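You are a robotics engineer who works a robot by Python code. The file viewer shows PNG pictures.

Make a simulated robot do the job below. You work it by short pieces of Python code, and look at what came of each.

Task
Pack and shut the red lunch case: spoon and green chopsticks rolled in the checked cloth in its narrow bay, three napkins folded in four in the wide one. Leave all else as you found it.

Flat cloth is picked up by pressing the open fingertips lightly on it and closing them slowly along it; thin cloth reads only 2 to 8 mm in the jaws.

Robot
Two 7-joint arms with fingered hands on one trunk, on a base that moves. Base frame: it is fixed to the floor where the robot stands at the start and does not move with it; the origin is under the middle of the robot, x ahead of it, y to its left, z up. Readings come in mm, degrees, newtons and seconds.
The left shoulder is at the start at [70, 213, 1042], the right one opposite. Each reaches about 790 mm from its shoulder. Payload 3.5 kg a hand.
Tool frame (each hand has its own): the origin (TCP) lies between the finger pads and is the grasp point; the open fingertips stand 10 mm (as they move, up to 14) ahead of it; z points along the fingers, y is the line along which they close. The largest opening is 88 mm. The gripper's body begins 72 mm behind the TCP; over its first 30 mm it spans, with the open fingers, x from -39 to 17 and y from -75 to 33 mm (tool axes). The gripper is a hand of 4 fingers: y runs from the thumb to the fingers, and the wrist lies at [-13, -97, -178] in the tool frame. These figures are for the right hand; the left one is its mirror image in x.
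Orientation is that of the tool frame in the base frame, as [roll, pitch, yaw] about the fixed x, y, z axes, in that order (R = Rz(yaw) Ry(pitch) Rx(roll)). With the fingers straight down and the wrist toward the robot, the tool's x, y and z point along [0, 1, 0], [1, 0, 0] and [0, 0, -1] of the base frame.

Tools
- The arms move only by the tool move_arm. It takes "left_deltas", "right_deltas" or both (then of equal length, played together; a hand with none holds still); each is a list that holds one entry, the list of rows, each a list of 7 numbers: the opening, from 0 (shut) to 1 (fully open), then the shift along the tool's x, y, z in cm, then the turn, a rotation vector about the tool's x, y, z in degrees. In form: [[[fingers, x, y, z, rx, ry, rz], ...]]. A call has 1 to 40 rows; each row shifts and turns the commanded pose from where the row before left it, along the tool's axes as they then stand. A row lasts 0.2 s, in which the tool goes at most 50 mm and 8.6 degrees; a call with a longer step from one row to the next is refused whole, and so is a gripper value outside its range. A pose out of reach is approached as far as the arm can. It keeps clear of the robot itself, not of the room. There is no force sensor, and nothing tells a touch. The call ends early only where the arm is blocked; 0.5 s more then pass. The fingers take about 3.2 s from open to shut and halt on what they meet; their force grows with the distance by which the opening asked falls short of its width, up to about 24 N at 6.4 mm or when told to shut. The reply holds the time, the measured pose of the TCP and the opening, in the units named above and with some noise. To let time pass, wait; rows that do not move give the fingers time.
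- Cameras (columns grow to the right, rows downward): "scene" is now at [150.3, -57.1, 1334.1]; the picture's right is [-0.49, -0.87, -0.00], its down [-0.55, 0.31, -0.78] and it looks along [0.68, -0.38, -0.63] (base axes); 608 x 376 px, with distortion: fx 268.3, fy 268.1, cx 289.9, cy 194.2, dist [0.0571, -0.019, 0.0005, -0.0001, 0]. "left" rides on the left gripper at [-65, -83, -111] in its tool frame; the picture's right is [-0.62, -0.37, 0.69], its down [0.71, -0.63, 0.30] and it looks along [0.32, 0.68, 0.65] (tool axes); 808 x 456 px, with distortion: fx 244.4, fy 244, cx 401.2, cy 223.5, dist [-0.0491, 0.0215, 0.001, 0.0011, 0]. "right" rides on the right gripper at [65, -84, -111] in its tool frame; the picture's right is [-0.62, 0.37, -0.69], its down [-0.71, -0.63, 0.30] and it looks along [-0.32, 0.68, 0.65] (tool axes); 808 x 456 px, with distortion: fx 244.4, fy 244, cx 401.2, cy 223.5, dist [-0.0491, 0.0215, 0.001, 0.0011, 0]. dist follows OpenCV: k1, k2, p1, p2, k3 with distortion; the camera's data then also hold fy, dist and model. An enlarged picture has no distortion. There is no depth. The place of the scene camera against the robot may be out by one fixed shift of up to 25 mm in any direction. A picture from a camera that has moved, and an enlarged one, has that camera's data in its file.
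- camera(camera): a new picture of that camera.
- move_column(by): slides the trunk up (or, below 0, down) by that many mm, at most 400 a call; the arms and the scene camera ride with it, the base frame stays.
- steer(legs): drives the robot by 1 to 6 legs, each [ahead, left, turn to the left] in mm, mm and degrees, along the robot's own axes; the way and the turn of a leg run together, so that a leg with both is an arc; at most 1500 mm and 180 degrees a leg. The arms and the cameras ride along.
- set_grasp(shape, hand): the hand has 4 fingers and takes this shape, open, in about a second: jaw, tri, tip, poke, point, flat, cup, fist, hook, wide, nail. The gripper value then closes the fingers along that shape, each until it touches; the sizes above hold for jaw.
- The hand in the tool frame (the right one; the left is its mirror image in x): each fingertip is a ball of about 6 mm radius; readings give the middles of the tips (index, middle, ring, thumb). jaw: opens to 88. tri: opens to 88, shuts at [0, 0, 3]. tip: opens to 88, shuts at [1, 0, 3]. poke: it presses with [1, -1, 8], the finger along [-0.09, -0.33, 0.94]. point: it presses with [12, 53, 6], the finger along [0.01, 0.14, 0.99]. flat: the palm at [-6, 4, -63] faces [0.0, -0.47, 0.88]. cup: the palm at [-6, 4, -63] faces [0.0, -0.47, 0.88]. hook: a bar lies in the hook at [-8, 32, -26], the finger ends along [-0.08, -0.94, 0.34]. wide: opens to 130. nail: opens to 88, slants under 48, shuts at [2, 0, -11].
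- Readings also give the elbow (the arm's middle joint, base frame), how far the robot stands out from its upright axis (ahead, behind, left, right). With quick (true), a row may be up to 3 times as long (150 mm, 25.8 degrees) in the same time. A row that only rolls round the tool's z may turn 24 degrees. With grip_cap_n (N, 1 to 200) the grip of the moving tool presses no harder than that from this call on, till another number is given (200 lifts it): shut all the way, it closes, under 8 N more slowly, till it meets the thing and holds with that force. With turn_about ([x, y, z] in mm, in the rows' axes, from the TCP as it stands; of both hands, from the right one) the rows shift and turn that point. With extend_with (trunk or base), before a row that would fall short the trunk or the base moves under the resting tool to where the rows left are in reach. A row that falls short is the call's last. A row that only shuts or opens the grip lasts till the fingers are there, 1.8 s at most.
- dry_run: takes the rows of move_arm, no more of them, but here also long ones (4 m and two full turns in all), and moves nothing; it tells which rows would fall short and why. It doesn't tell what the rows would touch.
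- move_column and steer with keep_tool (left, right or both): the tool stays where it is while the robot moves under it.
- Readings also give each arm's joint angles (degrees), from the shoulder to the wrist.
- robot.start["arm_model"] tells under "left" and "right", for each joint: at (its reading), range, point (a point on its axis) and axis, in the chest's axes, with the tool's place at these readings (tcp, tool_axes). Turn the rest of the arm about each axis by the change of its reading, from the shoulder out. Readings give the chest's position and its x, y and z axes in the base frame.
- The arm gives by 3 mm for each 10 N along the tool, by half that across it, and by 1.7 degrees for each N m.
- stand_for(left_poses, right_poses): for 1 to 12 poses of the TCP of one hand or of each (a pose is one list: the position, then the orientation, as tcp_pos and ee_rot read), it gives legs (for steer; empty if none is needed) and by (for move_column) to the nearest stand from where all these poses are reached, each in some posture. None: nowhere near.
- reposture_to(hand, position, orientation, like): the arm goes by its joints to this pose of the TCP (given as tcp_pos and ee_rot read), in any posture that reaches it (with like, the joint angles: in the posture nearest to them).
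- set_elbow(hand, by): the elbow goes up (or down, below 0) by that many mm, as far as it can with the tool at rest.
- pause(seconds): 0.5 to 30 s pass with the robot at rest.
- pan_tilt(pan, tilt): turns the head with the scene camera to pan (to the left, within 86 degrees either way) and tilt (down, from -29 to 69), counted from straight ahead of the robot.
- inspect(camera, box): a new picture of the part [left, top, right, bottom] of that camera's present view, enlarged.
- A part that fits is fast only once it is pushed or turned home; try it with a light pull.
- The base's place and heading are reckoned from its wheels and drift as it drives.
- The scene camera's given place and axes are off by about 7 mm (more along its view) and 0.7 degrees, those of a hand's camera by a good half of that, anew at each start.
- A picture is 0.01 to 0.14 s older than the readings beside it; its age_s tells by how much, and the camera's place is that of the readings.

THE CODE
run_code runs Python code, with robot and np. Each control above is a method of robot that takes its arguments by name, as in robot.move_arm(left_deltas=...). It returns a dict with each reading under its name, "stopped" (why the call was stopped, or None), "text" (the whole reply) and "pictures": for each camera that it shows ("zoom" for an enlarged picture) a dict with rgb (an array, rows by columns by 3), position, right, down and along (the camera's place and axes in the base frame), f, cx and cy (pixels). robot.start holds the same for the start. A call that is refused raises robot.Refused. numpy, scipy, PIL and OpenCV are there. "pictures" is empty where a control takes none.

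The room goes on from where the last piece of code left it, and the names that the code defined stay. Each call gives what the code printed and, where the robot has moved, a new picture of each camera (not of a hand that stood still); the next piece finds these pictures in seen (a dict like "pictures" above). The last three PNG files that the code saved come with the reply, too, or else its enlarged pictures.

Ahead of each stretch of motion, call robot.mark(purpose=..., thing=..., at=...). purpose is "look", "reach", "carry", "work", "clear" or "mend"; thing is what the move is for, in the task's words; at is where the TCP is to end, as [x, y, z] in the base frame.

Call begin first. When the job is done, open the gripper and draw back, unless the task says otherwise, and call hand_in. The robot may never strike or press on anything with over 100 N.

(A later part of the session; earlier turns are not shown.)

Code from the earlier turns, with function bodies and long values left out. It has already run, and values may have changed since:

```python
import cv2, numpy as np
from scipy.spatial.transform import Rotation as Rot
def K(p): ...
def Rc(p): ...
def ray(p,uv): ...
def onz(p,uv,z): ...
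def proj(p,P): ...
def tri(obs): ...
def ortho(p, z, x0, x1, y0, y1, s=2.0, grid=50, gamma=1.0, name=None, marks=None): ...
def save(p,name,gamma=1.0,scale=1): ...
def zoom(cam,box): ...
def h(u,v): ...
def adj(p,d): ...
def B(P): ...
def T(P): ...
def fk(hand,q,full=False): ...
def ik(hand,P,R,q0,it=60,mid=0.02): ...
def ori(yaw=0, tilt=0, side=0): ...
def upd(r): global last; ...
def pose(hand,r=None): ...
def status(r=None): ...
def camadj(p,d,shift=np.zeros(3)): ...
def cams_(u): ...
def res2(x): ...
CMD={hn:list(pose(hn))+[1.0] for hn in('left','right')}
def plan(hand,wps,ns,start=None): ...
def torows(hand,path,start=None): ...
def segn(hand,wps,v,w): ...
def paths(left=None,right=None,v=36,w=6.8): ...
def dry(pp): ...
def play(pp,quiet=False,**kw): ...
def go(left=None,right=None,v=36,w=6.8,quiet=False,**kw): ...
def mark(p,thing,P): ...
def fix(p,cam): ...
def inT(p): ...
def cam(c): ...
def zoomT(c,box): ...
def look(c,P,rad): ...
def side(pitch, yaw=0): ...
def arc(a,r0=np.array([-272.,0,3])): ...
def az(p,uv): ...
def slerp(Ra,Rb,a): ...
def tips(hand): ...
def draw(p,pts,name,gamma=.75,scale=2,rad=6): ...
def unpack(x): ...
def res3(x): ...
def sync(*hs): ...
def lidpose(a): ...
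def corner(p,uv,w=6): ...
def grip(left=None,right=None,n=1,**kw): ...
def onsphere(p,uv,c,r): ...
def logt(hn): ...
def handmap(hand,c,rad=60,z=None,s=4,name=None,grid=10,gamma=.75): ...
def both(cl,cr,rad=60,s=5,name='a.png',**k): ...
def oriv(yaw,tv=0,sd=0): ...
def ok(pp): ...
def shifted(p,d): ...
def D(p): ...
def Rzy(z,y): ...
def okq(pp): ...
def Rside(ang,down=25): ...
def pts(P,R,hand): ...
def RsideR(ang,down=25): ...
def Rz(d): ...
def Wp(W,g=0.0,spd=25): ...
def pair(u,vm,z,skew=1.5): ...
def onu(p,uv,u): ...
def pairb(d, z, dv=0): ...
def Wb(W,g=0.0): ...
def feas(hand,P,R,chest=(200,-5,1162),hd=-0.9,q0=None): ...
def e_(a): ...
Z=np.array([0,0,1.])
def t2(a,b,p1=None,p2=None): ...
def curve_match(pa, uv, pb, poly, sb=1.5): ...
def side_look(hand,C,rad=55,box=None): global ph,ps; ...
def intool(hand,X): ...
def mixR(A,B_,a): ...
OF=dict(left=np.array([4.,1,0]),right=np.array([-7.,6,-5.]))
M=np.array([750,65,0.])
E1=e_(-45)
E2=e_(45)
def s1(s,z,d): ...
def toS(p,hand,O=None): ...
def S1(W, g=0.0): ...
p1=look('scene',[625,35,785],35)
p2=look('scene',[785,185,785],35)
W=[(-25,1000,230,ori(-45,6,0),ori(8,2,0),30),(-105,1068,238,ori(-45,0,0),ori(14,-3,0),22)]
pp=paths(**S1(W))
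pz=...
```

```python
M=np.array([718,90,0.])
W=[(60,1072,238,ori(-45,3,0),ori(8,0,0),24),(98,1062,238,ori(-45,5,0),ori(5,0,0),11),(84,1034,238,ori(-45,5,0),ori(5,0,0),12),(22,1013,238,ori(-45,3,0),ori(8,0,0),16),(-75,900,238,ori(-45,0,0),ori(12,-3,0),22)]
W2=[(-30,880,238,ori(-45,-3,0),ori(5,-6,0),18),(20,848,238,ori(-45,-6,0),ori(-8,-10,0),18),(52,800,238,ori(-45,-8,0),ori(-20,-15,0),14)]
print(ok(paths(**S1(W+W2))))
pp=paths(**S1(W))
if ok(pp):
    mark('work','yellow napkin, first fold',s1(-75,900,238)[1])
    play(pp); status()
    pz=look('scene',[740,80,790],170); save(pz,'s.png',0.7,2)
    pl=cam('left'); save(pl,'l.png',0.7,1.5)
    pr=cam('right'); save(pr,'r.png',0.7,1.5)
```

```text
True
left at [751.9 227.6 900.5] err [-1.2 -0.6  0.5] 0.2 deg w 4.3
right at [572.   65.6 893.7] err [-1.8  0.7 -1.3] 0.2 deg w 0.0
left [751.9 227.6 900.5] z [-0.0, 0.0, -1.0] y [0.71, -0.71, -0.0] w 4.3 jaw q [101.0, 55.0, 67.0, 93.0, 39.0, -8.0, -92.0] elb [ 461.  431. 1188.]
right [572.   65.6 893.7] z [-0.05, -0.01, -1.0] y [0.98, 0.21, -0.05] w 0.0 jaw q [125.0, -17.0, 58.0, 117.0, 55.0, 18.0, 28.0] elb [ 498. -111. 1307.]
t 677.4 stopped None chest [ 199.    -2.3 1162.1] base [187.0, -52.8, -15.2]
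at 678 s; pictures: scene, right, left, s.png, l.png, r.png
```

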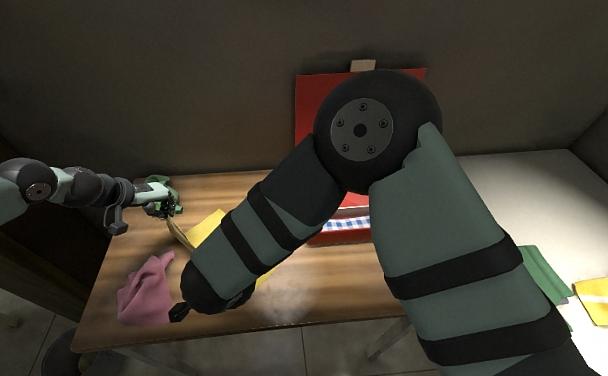

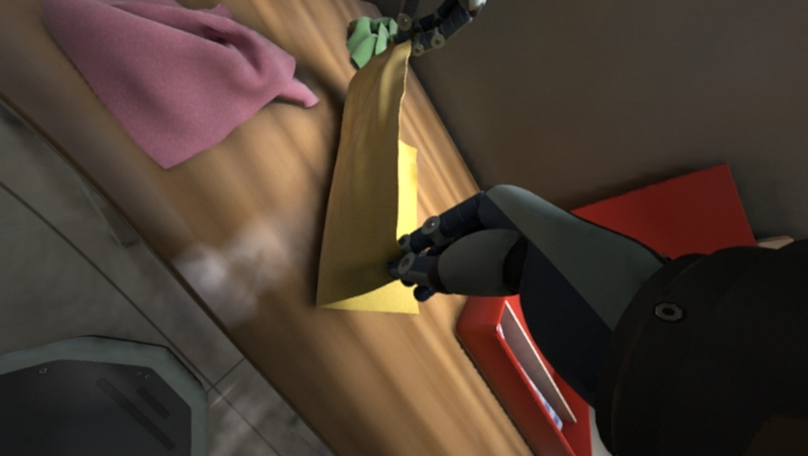

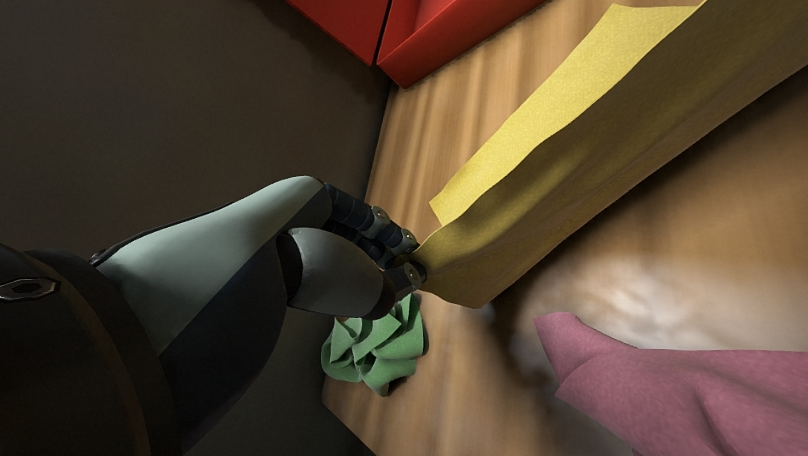

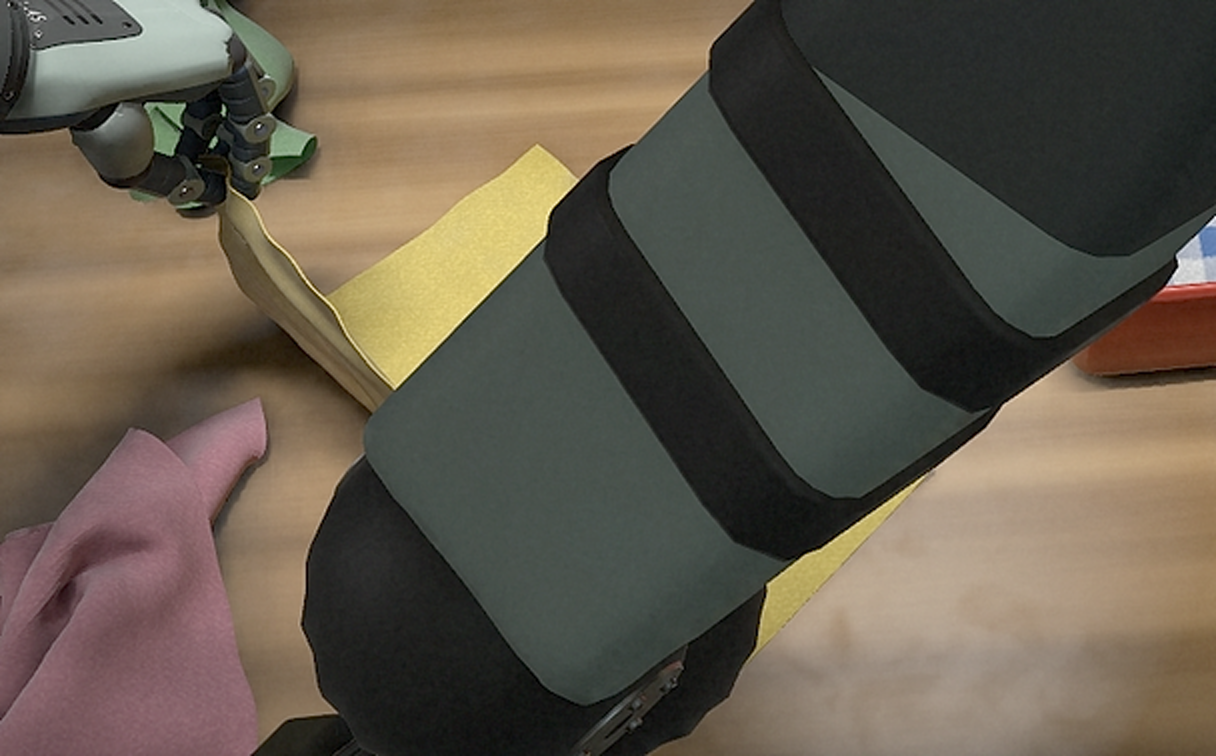

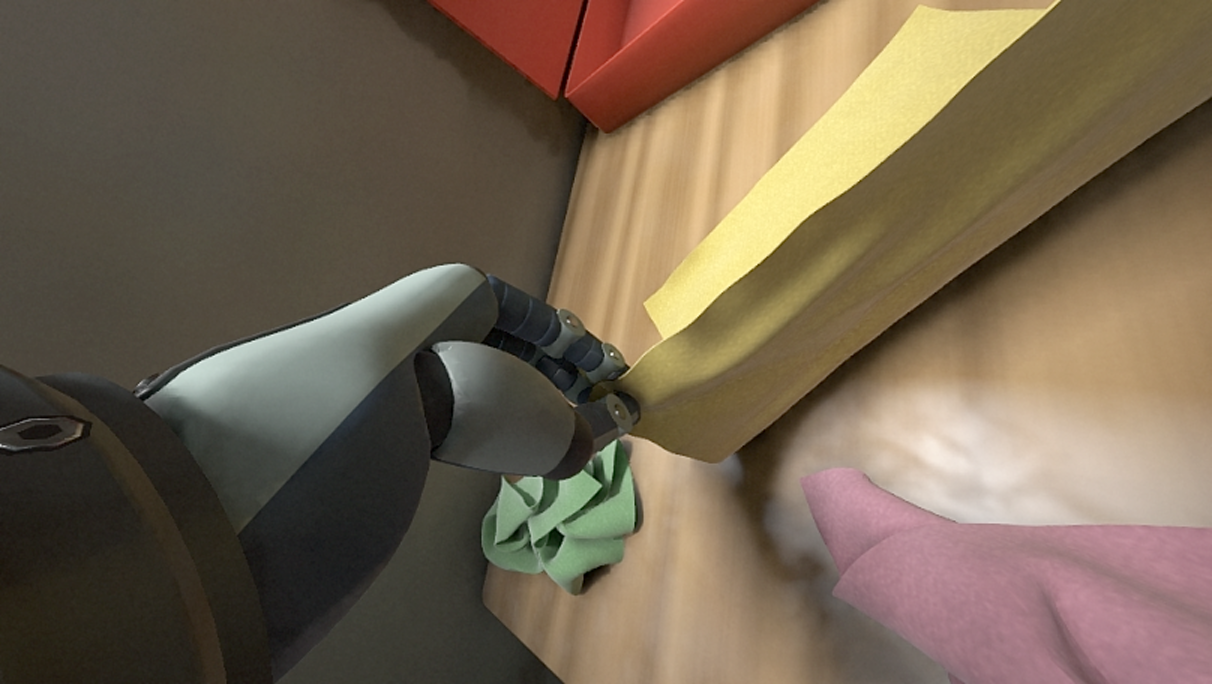

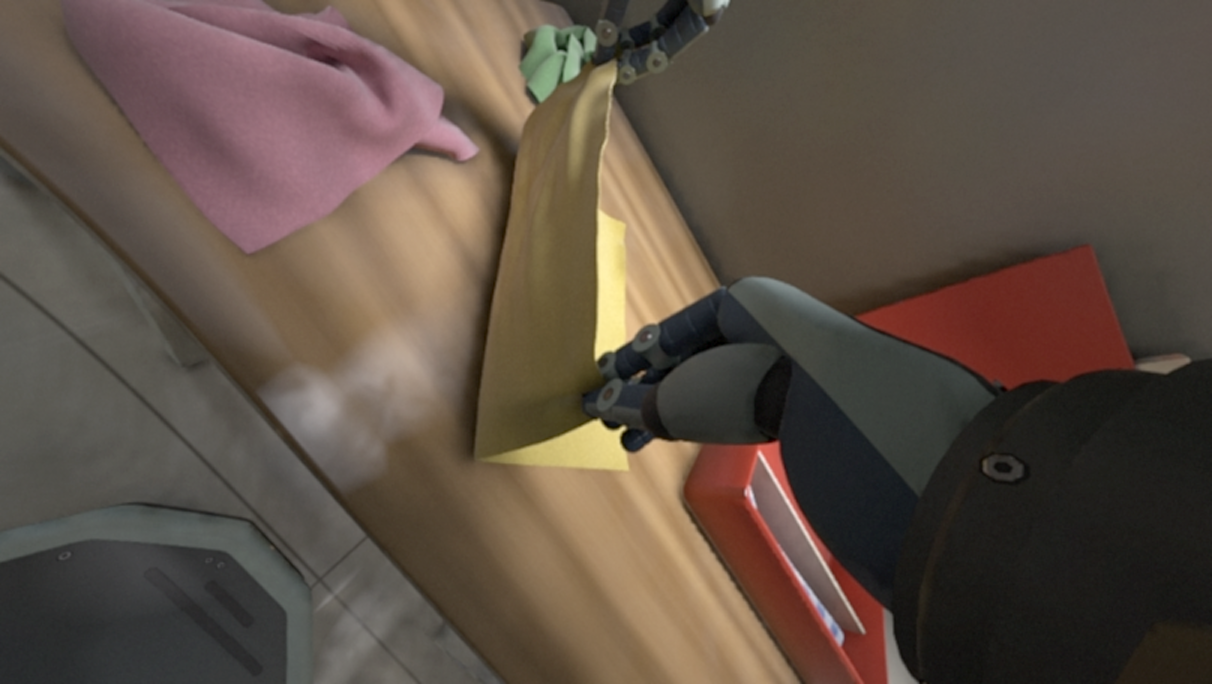

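```python
CL=onz(pl,np.array((643,304))/1.5,784.5); CR=onz(pr,np.array((629,470))/1.5,778)
print('left told',CL,'scene',onz(pz,h(538,145),785)); print('right told',CR,'scene',onz(pz,h(932,473),784),'by left',onz(pl,np.array((919,5))/1.5,783))
for X,k in((CL,'left'),(CR,'right')): print(k,round((X-OF[k]-M)@E1,1),round((X-OF[k]-M)@E2,1))
p=zoomT('left',[360,210,470,310]); save(p,'l.png',0.6,1.2)
p=zoomT('right',[350,220,460,320]); save(p,'r.png',0.6,1.2)
```

```text
left told [852.8 127.  784.5] scene [846.2 130.3 785. ]
right told [652.2 -48.9 778. ] scene [656.2 -46.5 784. ] by left [661.9 -49.6 783. ]
left 67.1 118.0
right 60.8 -144.0
at 678 s; pictures: l.png, r.png
```

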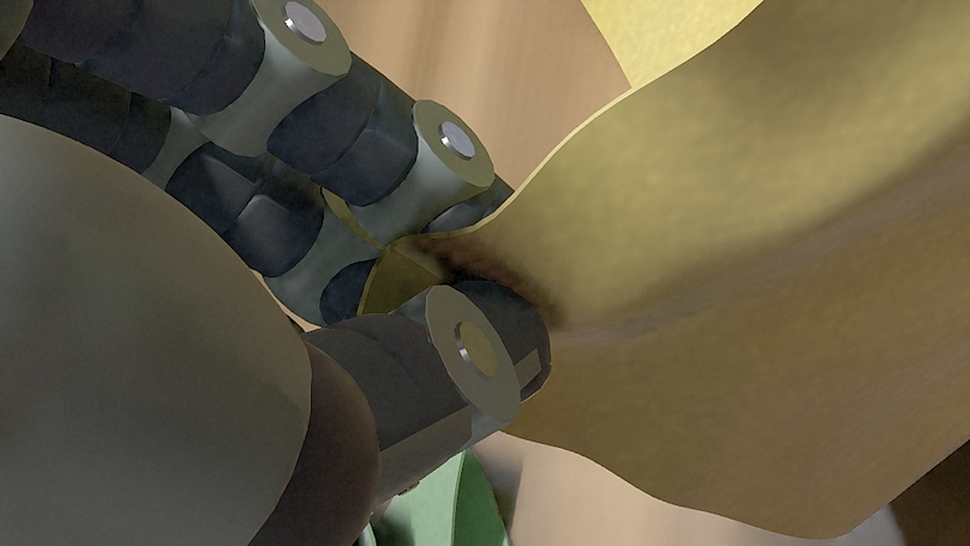

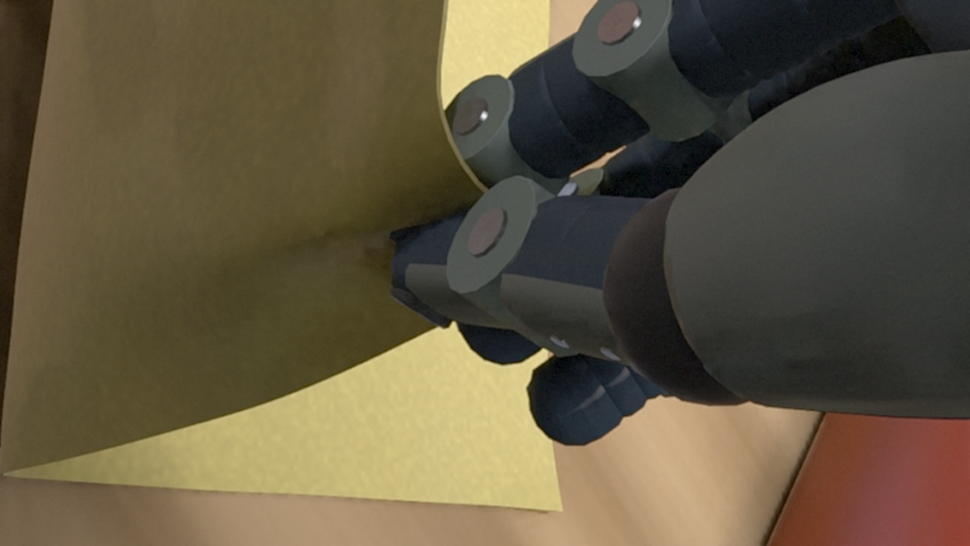

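```python
def st(k,s,t,z): return M+s*E1+t*E2+z*Z+OF[k]
pp=paths(left=[(st('left',-30,115,881),ori(-45,-3,0),0.0,18),(st('left',22,110,848),ori(-45,-6,0),0.0,18),(st('left',52,107,803),ori(-45,-10,0),0.0,13)],
         right=[(st('right',-32,-124,881),ori(3,-6,0),0.0,18),(st('right',18,-129,848),ori(-14,-10,0),0.0,18),(st('right',46,-132,803),ori(-28,-15,0),0.0,13)])
if ok(pp):
    mark('work','yellow napkin, first fold',st('right',46,-132,803))
    play(pp); status()
    pz=look('scene',[715,80,790],150); save(pz,'s.png',0.7,2)
    pl=cam('left'); save(pl,'l.png',0.7,1.5)
    pr=cam('right'); save(pr,'r.png',0.7,1.5)
```

```text
left at [833.9 129.5 803.8] err [-0.6 -0.4  0.8] 0.2 deg w 4.3
right at [649.7 -28.1 797.6] err [-0.5  1.8 -0.4] 0.2 deg w 0.0
left [833.9 129.5 803.8] z [-0.12, 0.12, -0.99] y [0.7, -0.7, -0.17] w 4.3 jaw q [88.0, 17.0, 61.0, 48.0, 37.0, -19.0, -89.0] elb [ 558.  265. 1138.]
right [649.7 -28.1 797.6] z [-0.23, 0.13, -0.97] y [0.85, -0.45, -0.26] w 0.0 jaw q [107.0, -9.0, 44.0, 95.0, 54.0, 5.0, 39.0] elb [ 545. -157. 1225.]
t 681.1 stopped None chest [ 199.8   -3.4 1162.1] base [187.0, -52.8, -15.2]
at 682 s; pictures: scene, right, left, s.png, l.png, r.png
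```

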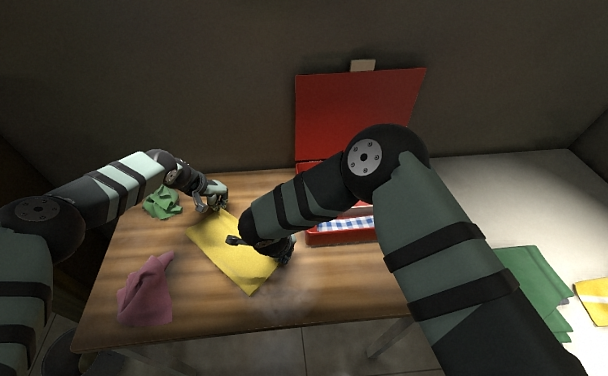

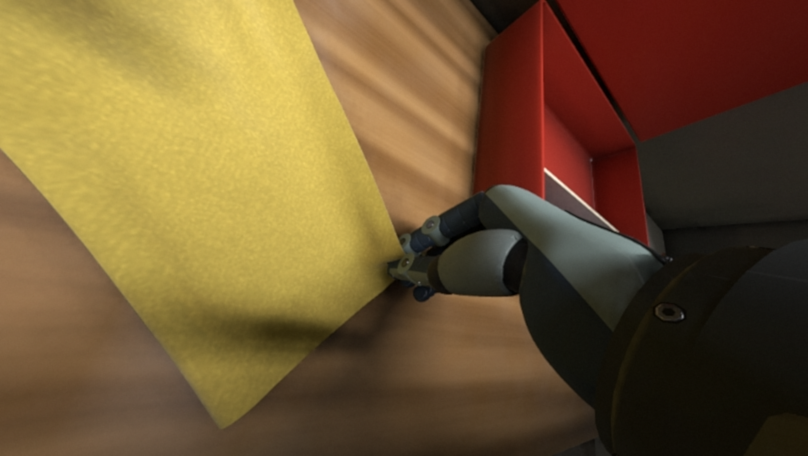

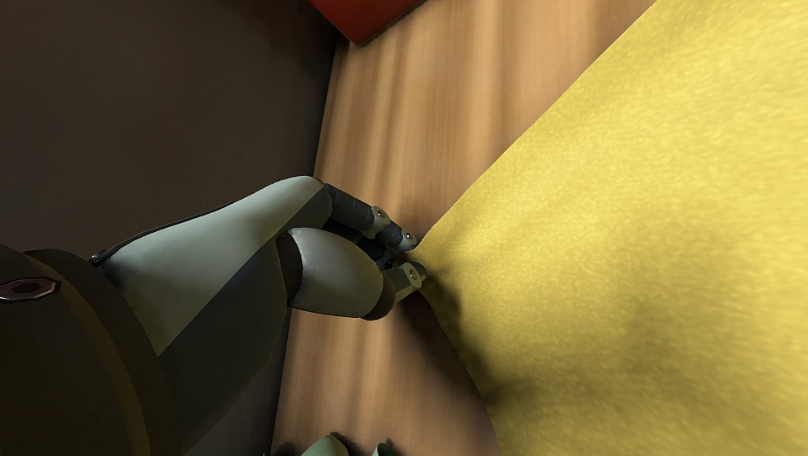

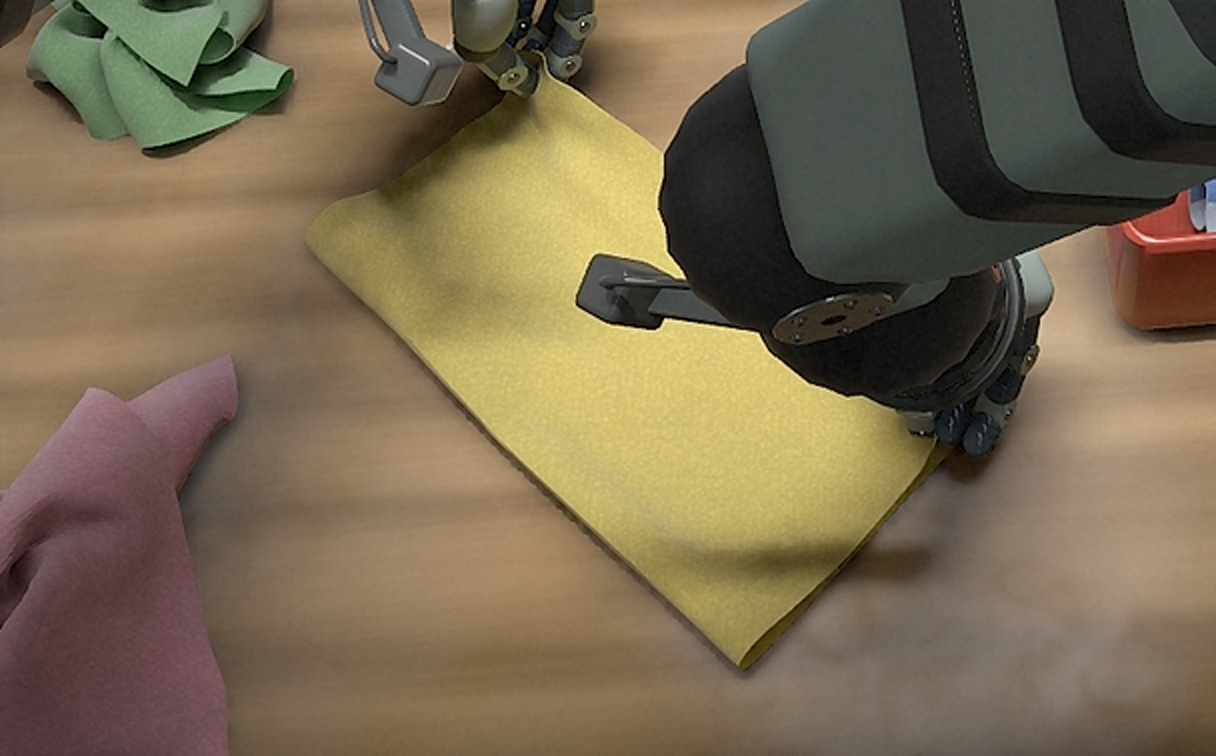

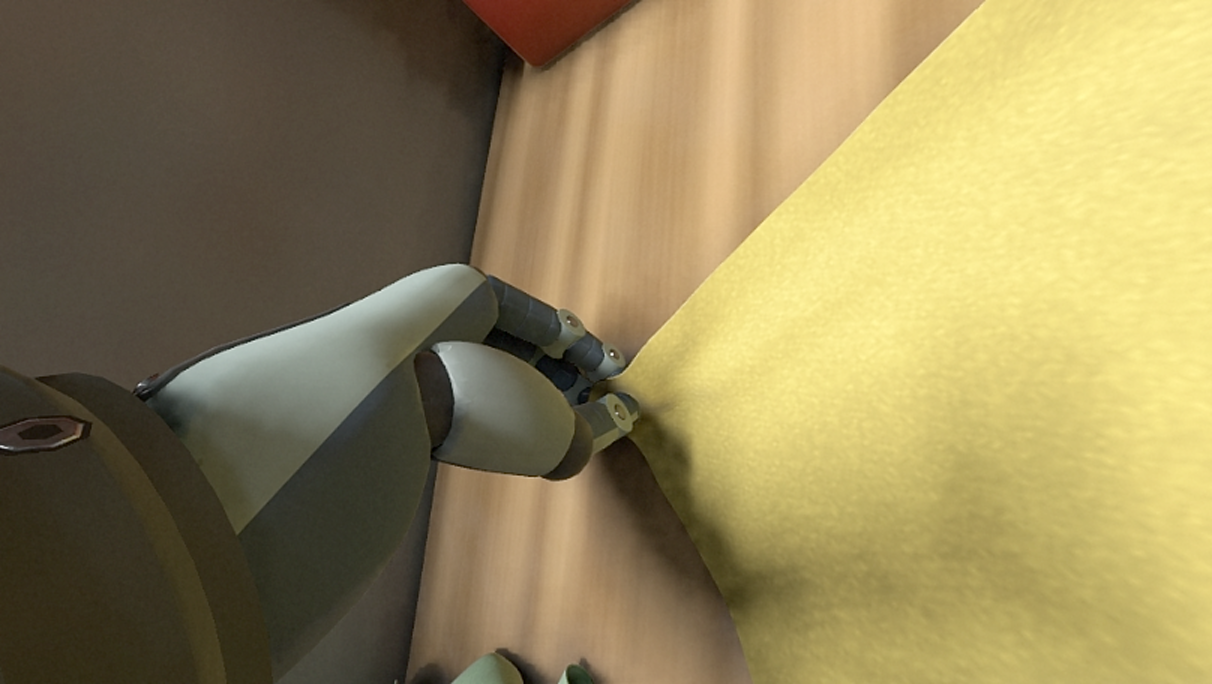

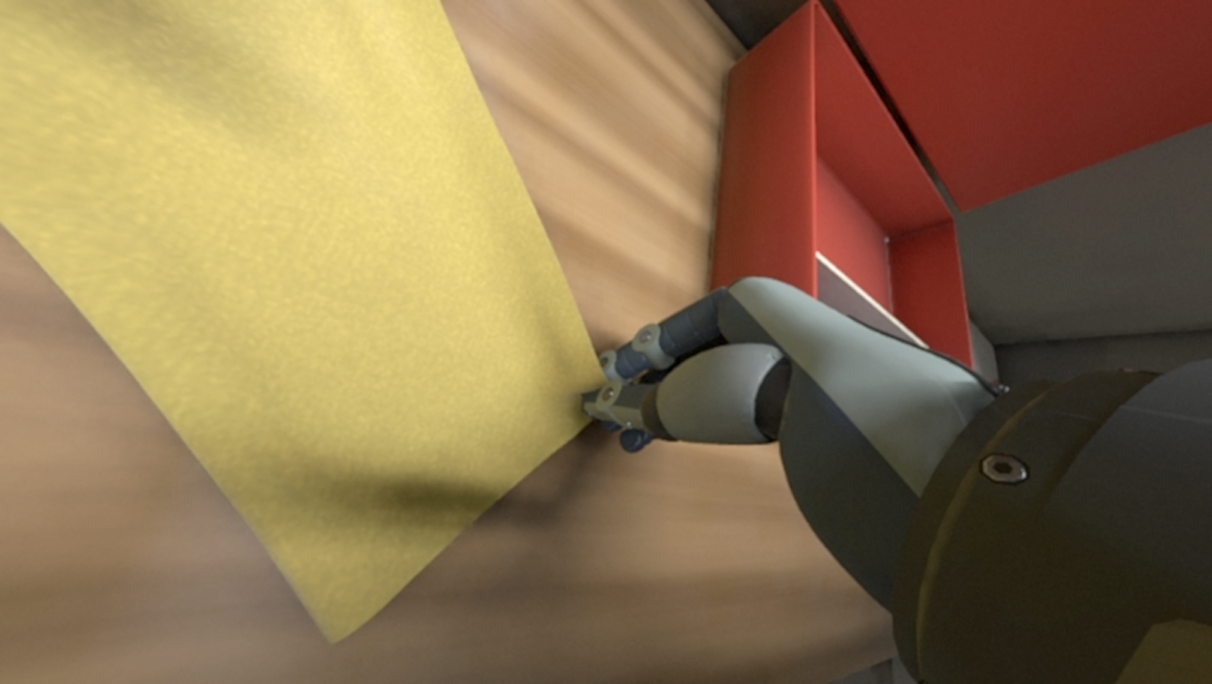

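```python
PL_,RL_,_=CMD['left']; PR_,RR_,_=CMD['right']
mark('clear','yellow napkin',PR_+[15,-15,70])
go(left=[(PL_+15*E1,RL_,0.3,36,5),(PL_+27*E1+6*Z,ori(-45,-5,0),0.3,6),(PL_+10*E1+70*Z,ori(-35,3,0),0.33,25)],
   right=[(PR_+15*E1,RR_,0.3,36,5),(PR_+27*E1+6*Z,ori(-28,-10,0),0.3,6),(PR_+20*E1+75*Z,ori(-10,0,5),0.33,25)])
status()
pz=look('scene',[715,80,790],150); save(pz,'s.png',0.7,2)
pl=cam('left'); save(pl,'l.png',0.7,1.5)
pr=cam('right'); save(pr,'r.png',0.7,1.5)
```

```text
left at [840.6 122.1 873.9] err [-0.9 -0.7  0.9] 0.1 deg w 28.9
right at [663.2 -43.2 872.4] err [-1.1  0.8 -0.6] 0.3 deg w 27.7
left [840.6 122.1 873.9] z [0.04, -0.03, -1.0] y [0.82, -0.57, 0.05] w 28.9 jaw q [92.0, 32.0, 72.0, 72.0, 35.0, -0.0, -81.0] elb [ 536.  335. 1160.]
right [663.2 -43.2 872.4] z [0.02, 0.09, -1.0] y [0.98, -0.17, 0.0] w 27.7 jaw q [120.0, -3.0, 44.0, 115.0, 51.0, 24.0, 33.0] elb [ 527. -184. 1290.]
t 685.0 stopped None chest [ 199.5   -3.5 1162. ] base [187.0, -52.8, -15.2]
at 685 s; pictures: scene, right, left, s.png, l.png, r.png
```

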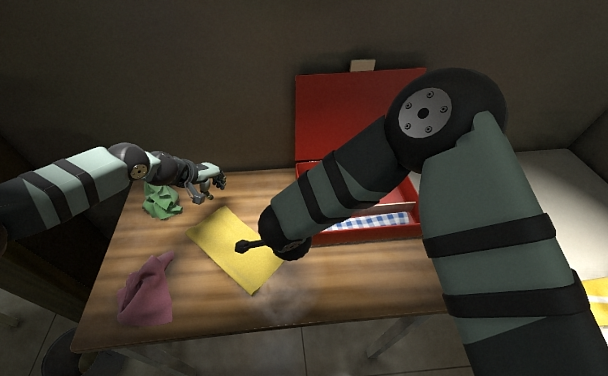

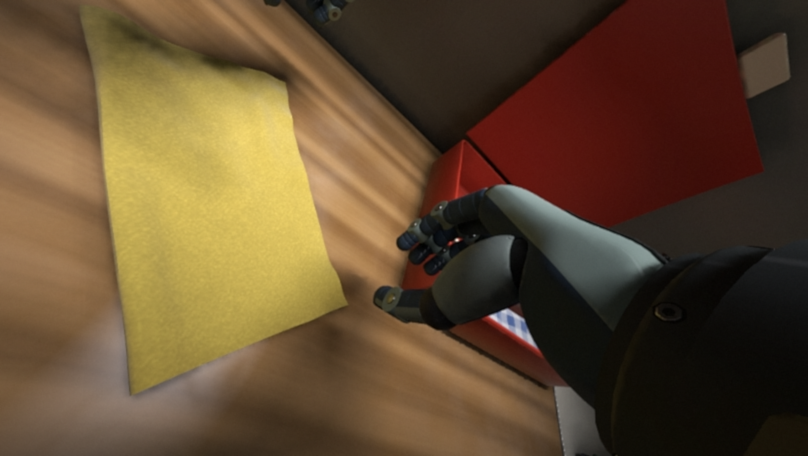

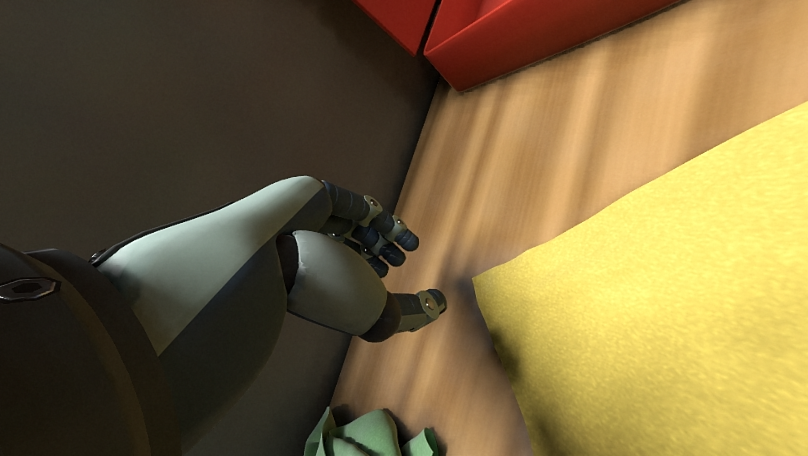

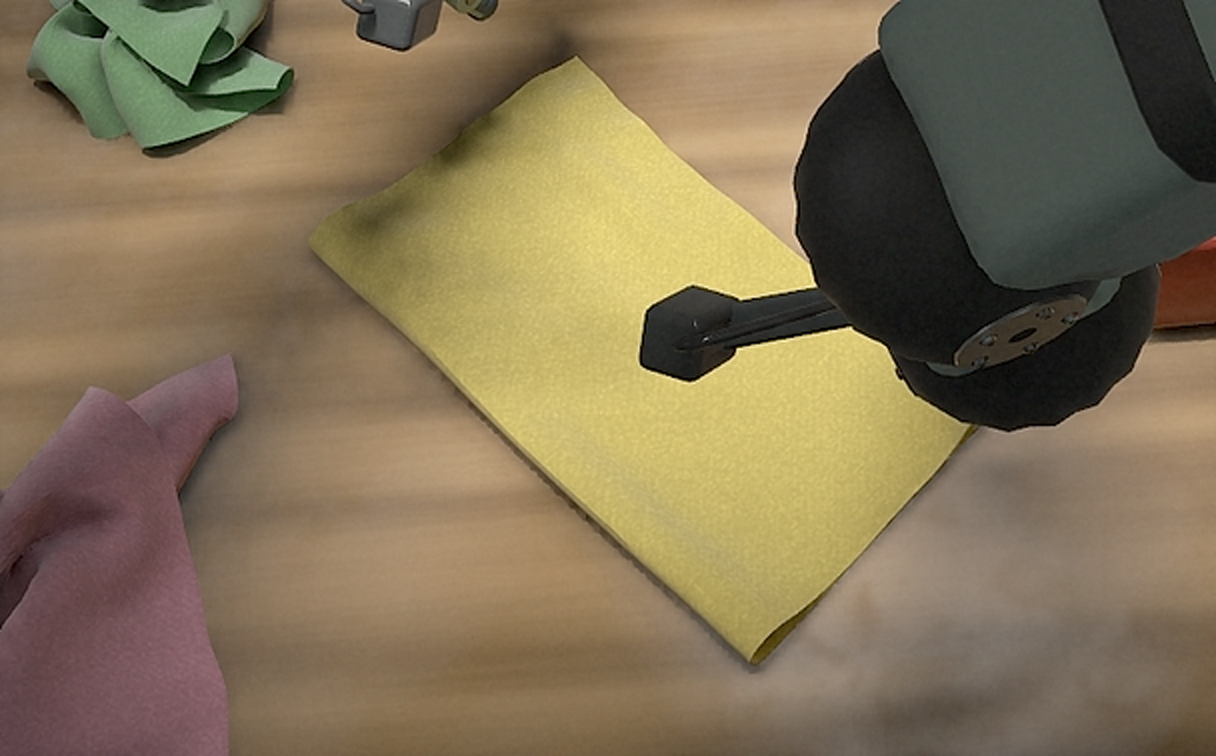

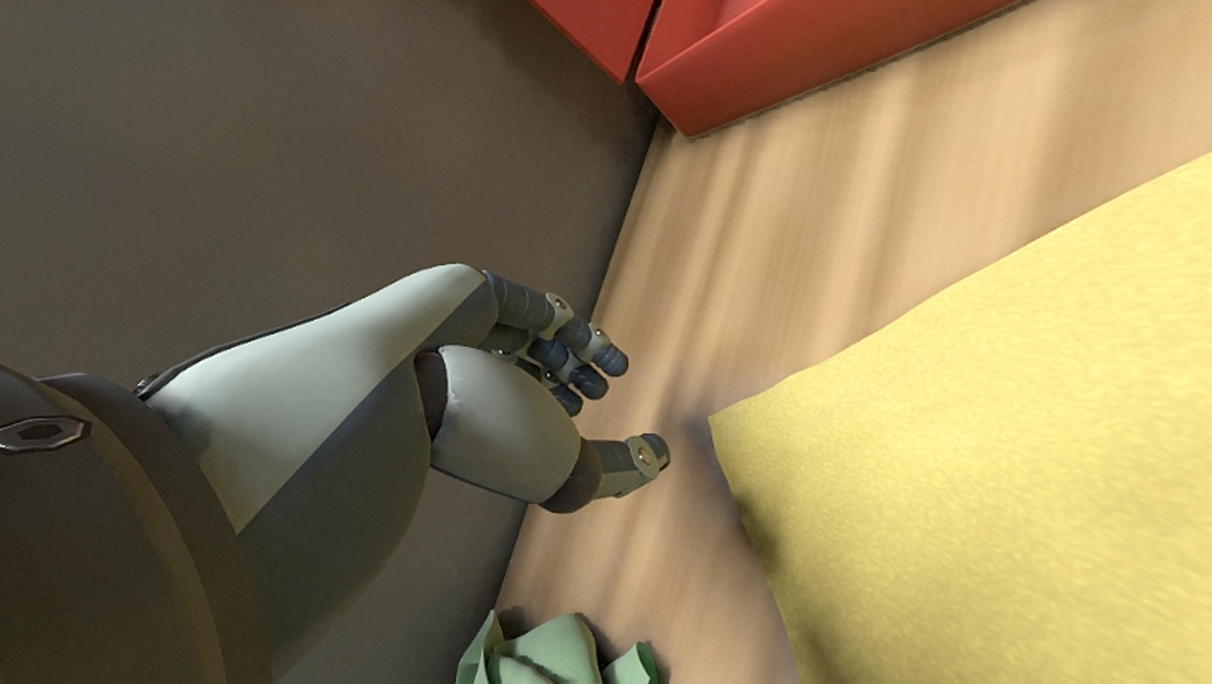

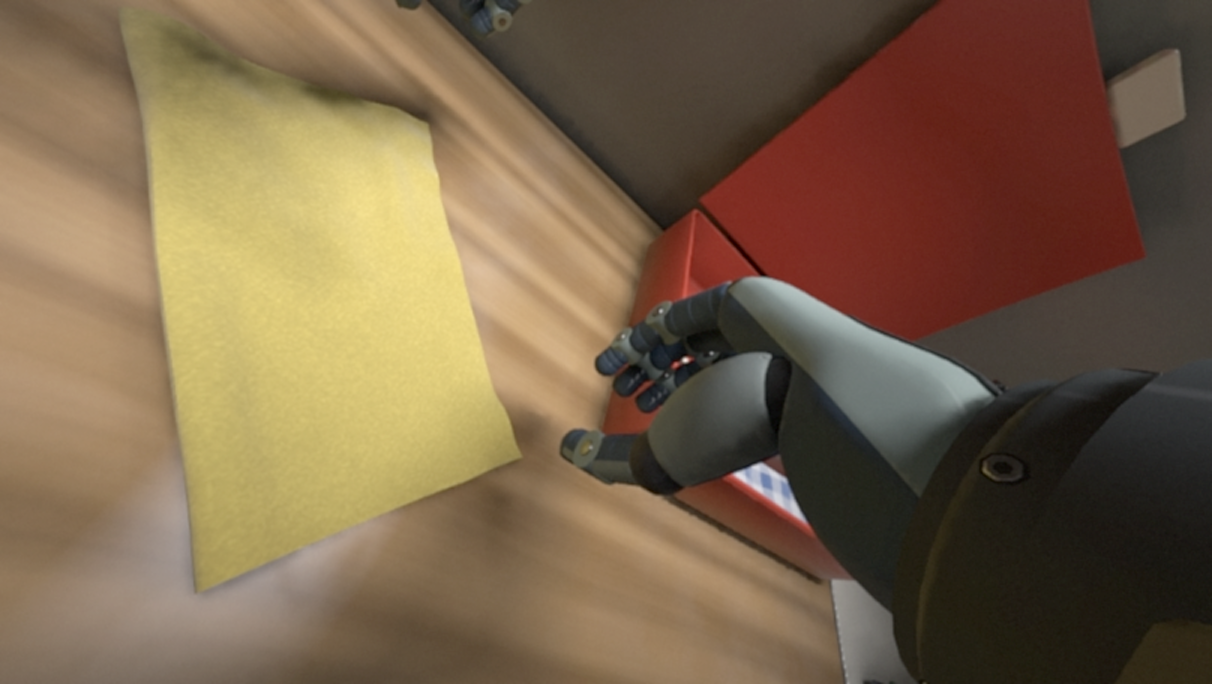

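```python
def stc(X,k=None):
    X=np.array(X)-(OF[k] if k else 0); return round((X-M)@E1,1),round((X-M)@E2,1)
print('top left corner',onz(pl,np.array((709,417))/1.5,787),CL)
print('top right corner',onz(pr,np.array((521,456))/1.5,781),CR)
print('right cam')
for uv in [(521,456),(495,395),(470,300),(447,220),(430,124),(198,592),(180,440),(162,300),(145,140),(121,10)]:
    X=onz(pr,np.array(uv)/1.5,781); print(uv,X,stc(X,'right'))
print('scene')
for uv in [(577,57),(690,165),(800,255),(310,243),(430,352),(520,440),(640,560),(752,657),(970,425)]:
    X=onz(pz,h(*uv),788); print(uv,X,stc(X))
print('left cam')
for uv in [(709,417),(850,345),(1000,258),(1205,153)]:
    X=onz(pl,np.array(uv)/1.5,787); print(uv,X,stc(X,'left'))
```

```text
top left corner [858.9 114.3 787. ] [852.8 127.  784.5]
top right corner [659.2 -57.7 781. ] [652.2 -48.9 778. ]
right cam
(521, 456) [659.2 -57.7 781. ] (np.float64(72.1), np.float64(-145.4))
(495, 395) [684.6 -26.6 781. ] (np.float64(68.0), np.float64(-105.3))
(470, 300) [732.5  16.9 781. ] (np.float64(71.1), np.float64(-40.8))
(447, 220) [776.5  59.3 781. ] (np.float64(72.2), np.float64(20.4))
(430, 124) [844.3 113.5 781. ] (np.float64(81.9), np.float64(106.6))
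(198, 592) [565.4  36.9 781. ] (np.float64(-61.2), np.float64(-144.7))
(180, 440) [604.   75.1 781. ] (np.float64(-60.9), np.float64(-90.4))
(162, 300) [646.1 116.2 781. ] (np.float64(-60.2), np.float64(-31.6))
(145, 140) [704.4 170.3 781. ] (np.float64(-57.2), np.float64(47.9))
(121, 10) [757.6 220.4 781. ] (np.float64(-55.0), np.float64(120.9))
scene
(577, 57) [853.6 111.1 788. ] (np.float64(81.0), np.float64(110.8))
(690, 165) [790.2  59.9 788. ] (np.float64(72.4), np.float64(29.7))
(800, 255) [740.9  14.1 788. ] (np.float64(69.9), np.float64(-37.5))
(310, 243) [767.  216.5 788. ] (np.float64(-54.8), np.float64(124.1))
(430, 352) [711.1 161.8 788. ] (np.float64(-55.6), np.float64(45.9))
(520, 440) [669.6 123.5 788. ] (np.float64(-57.9), np.float64(-10.6))
(640, 560) [617.2  76.2 788. ] (np.float64(-61.5), np.float64(-81.0))
(752, 657) [577.6  35.5 788. ] (np.float64(-60.7), np.float64(-137.8))
(970, 425) [658.4 -49.3 788. ] (np.float64(56.4), np.float64(-140.7))
left cam
(709, 417) [858.9 114.3 787. ] (np.float64(80.3), np.float64(113.3))
(850, 345) [796.4  63.4 787. ] (np.float64(72.1), np.float64(33.1))
(1000, 258) [752.   22.1 787. ] (np.float64(69.9), np.float64(-27.5))
(1205, 153) [716.9  -9.4 787. ] (np.float64(67.4), np.float64(-74.5))
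at 685 s; pictures: none, as the robot has not moved
```

```python
def R2h(k,psi,toe=14,lean=9,tilt=2):
    m=1 if k=='right' else -1
    return Rz(psi)@Rot.from_euler('y',-tilt,degrees=True).as_matrix()@Rot.from_euler('x',m*lean,degrees=True).as_matrix()@ori(m*toe)
tm=-12
for toe,lean in [(14,9),(16,11),(18,12)]:
    A=st('left',-47,tm,793); Bp=st('right',51,tm,792)
    RA=R2h('left',45,toe,lean); RB=R2h('right',45,toe,lean)
    pp=paths(left=[(st('left',-55,40,865),mixR(CMD['left'][1],RA,.6),0.42),(A+35*Z,RA,0.45),(A,RA,0.45)],right=[(st('right',70,-60,865),mixR(CMD['right'][1],RB,.6),0.42),(Bp+35*Z,RB,0.45),(Bp,RB,0.45)])
    print(toe,lean,ok(pp),np.linalg.norm(pts(A,RA,'left')['cam']-pts(Bp,RB,'right')['cam']),np.linalg.norm(A-Bp))
    tl=np.array([[-4.6,26,3.8],[10,26,3.1],[23,26,.4],[.5,-26,2.5]])
    print('  tips z',((RA@tl.T)[2]).round(1))
```

```text
14 9 True 38.27531841800928 86.9972018756867
  tips z [-1.2 -2.6 -1.8 -4.4]
16 11 True 52.839379254491625 86.9972018756867
  tips z [-0.7 -2.5 -2.1 -4.8]
18 12 True 64.06246951218786 86.9972018756867
  tips z [-0.3 -2.4 -2.2 -5.1]
at 685 s; pictures: scene
```

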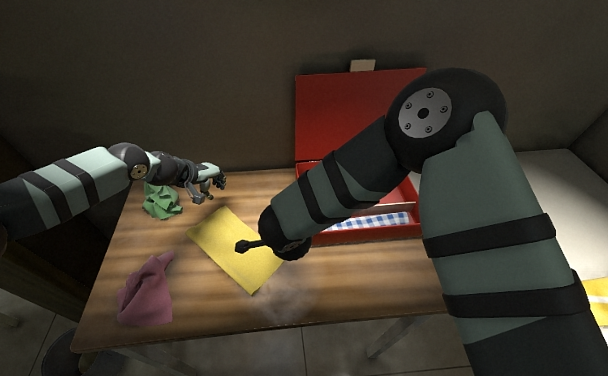

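```python
RA=R2h('left',45,14,10,-0.5); RB=R2h('right',45,14,10,-0.5)
print(((RA@tl.T)[2]).round(1))
A=st('left',-48,tm,793); Bp=st('right',52,tm,792)
pp=paths(left=[(st('left',-55,40,865),mixR(CMD['left'][1],RA,.6),0.42),(A+28*Z,RA,0.45)],right=[(st('right',75,-60,865),mixR(CMD['right'][1],RB,.6),0.42),(Bp+28*Z,RB,0.45)])
print([round(np.linalg.norm(pts(x[0],x[1],'left')['cam']-pts(y[0],y[1],'right')['cam'])) for x,y in zip(pp['left'],pp['right'])])
if ok(pp):
    mark('reach','yellow napkin, middle line',Bp)
    play(pp); status()
    pl=cam('left'); save(pl,'l.png',0.7,1.5)
    pr=cam('right'); save(pr,'r.png',0.7,1.5)
    pz=look('scene',[715,80,790],150); save(pz,'s.png',0.7,2)
```

```text
[-2.1 -3.9 -3.4 -3.4]
[159, 144, 128, 116, 107, 104, 100, 91, 77, 61, 49, 43]
left at [678.6 116.4 822.7] err [-1.  -0.   1.7] 0.4 deg w 39.4
right at [738.2  52.  814.7] err [-1.   1.2 -0.3] 0.2 deg w 37.8
left [678.6 116.4 822.7] z [0.11, -0.12, -0.99] y [0.86, 0.51, 0.03] w 39.4 jaw q [90.0, 21.0, 66.0, 110.0, 84.0, 46.0, 41.0] elb [ 554.  284. 1150.]
right [738.2  52.  814.7] z [-0.13, 0.12, -0.98] y [0.52, 0.85, 0.03] w 37.8 jaw q [100.0, -1.0, 30.0, 70.0, -8.0, -15.0, -51.0] elb [ 557. -202. 1188.]
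t 687.9 stopped None chest [ 199.5   -3.8 1163.4] base [187.0, -52.8, -15.2]
at 688 s; pictures: scene, right, left, l.png, r.png, s.png
```

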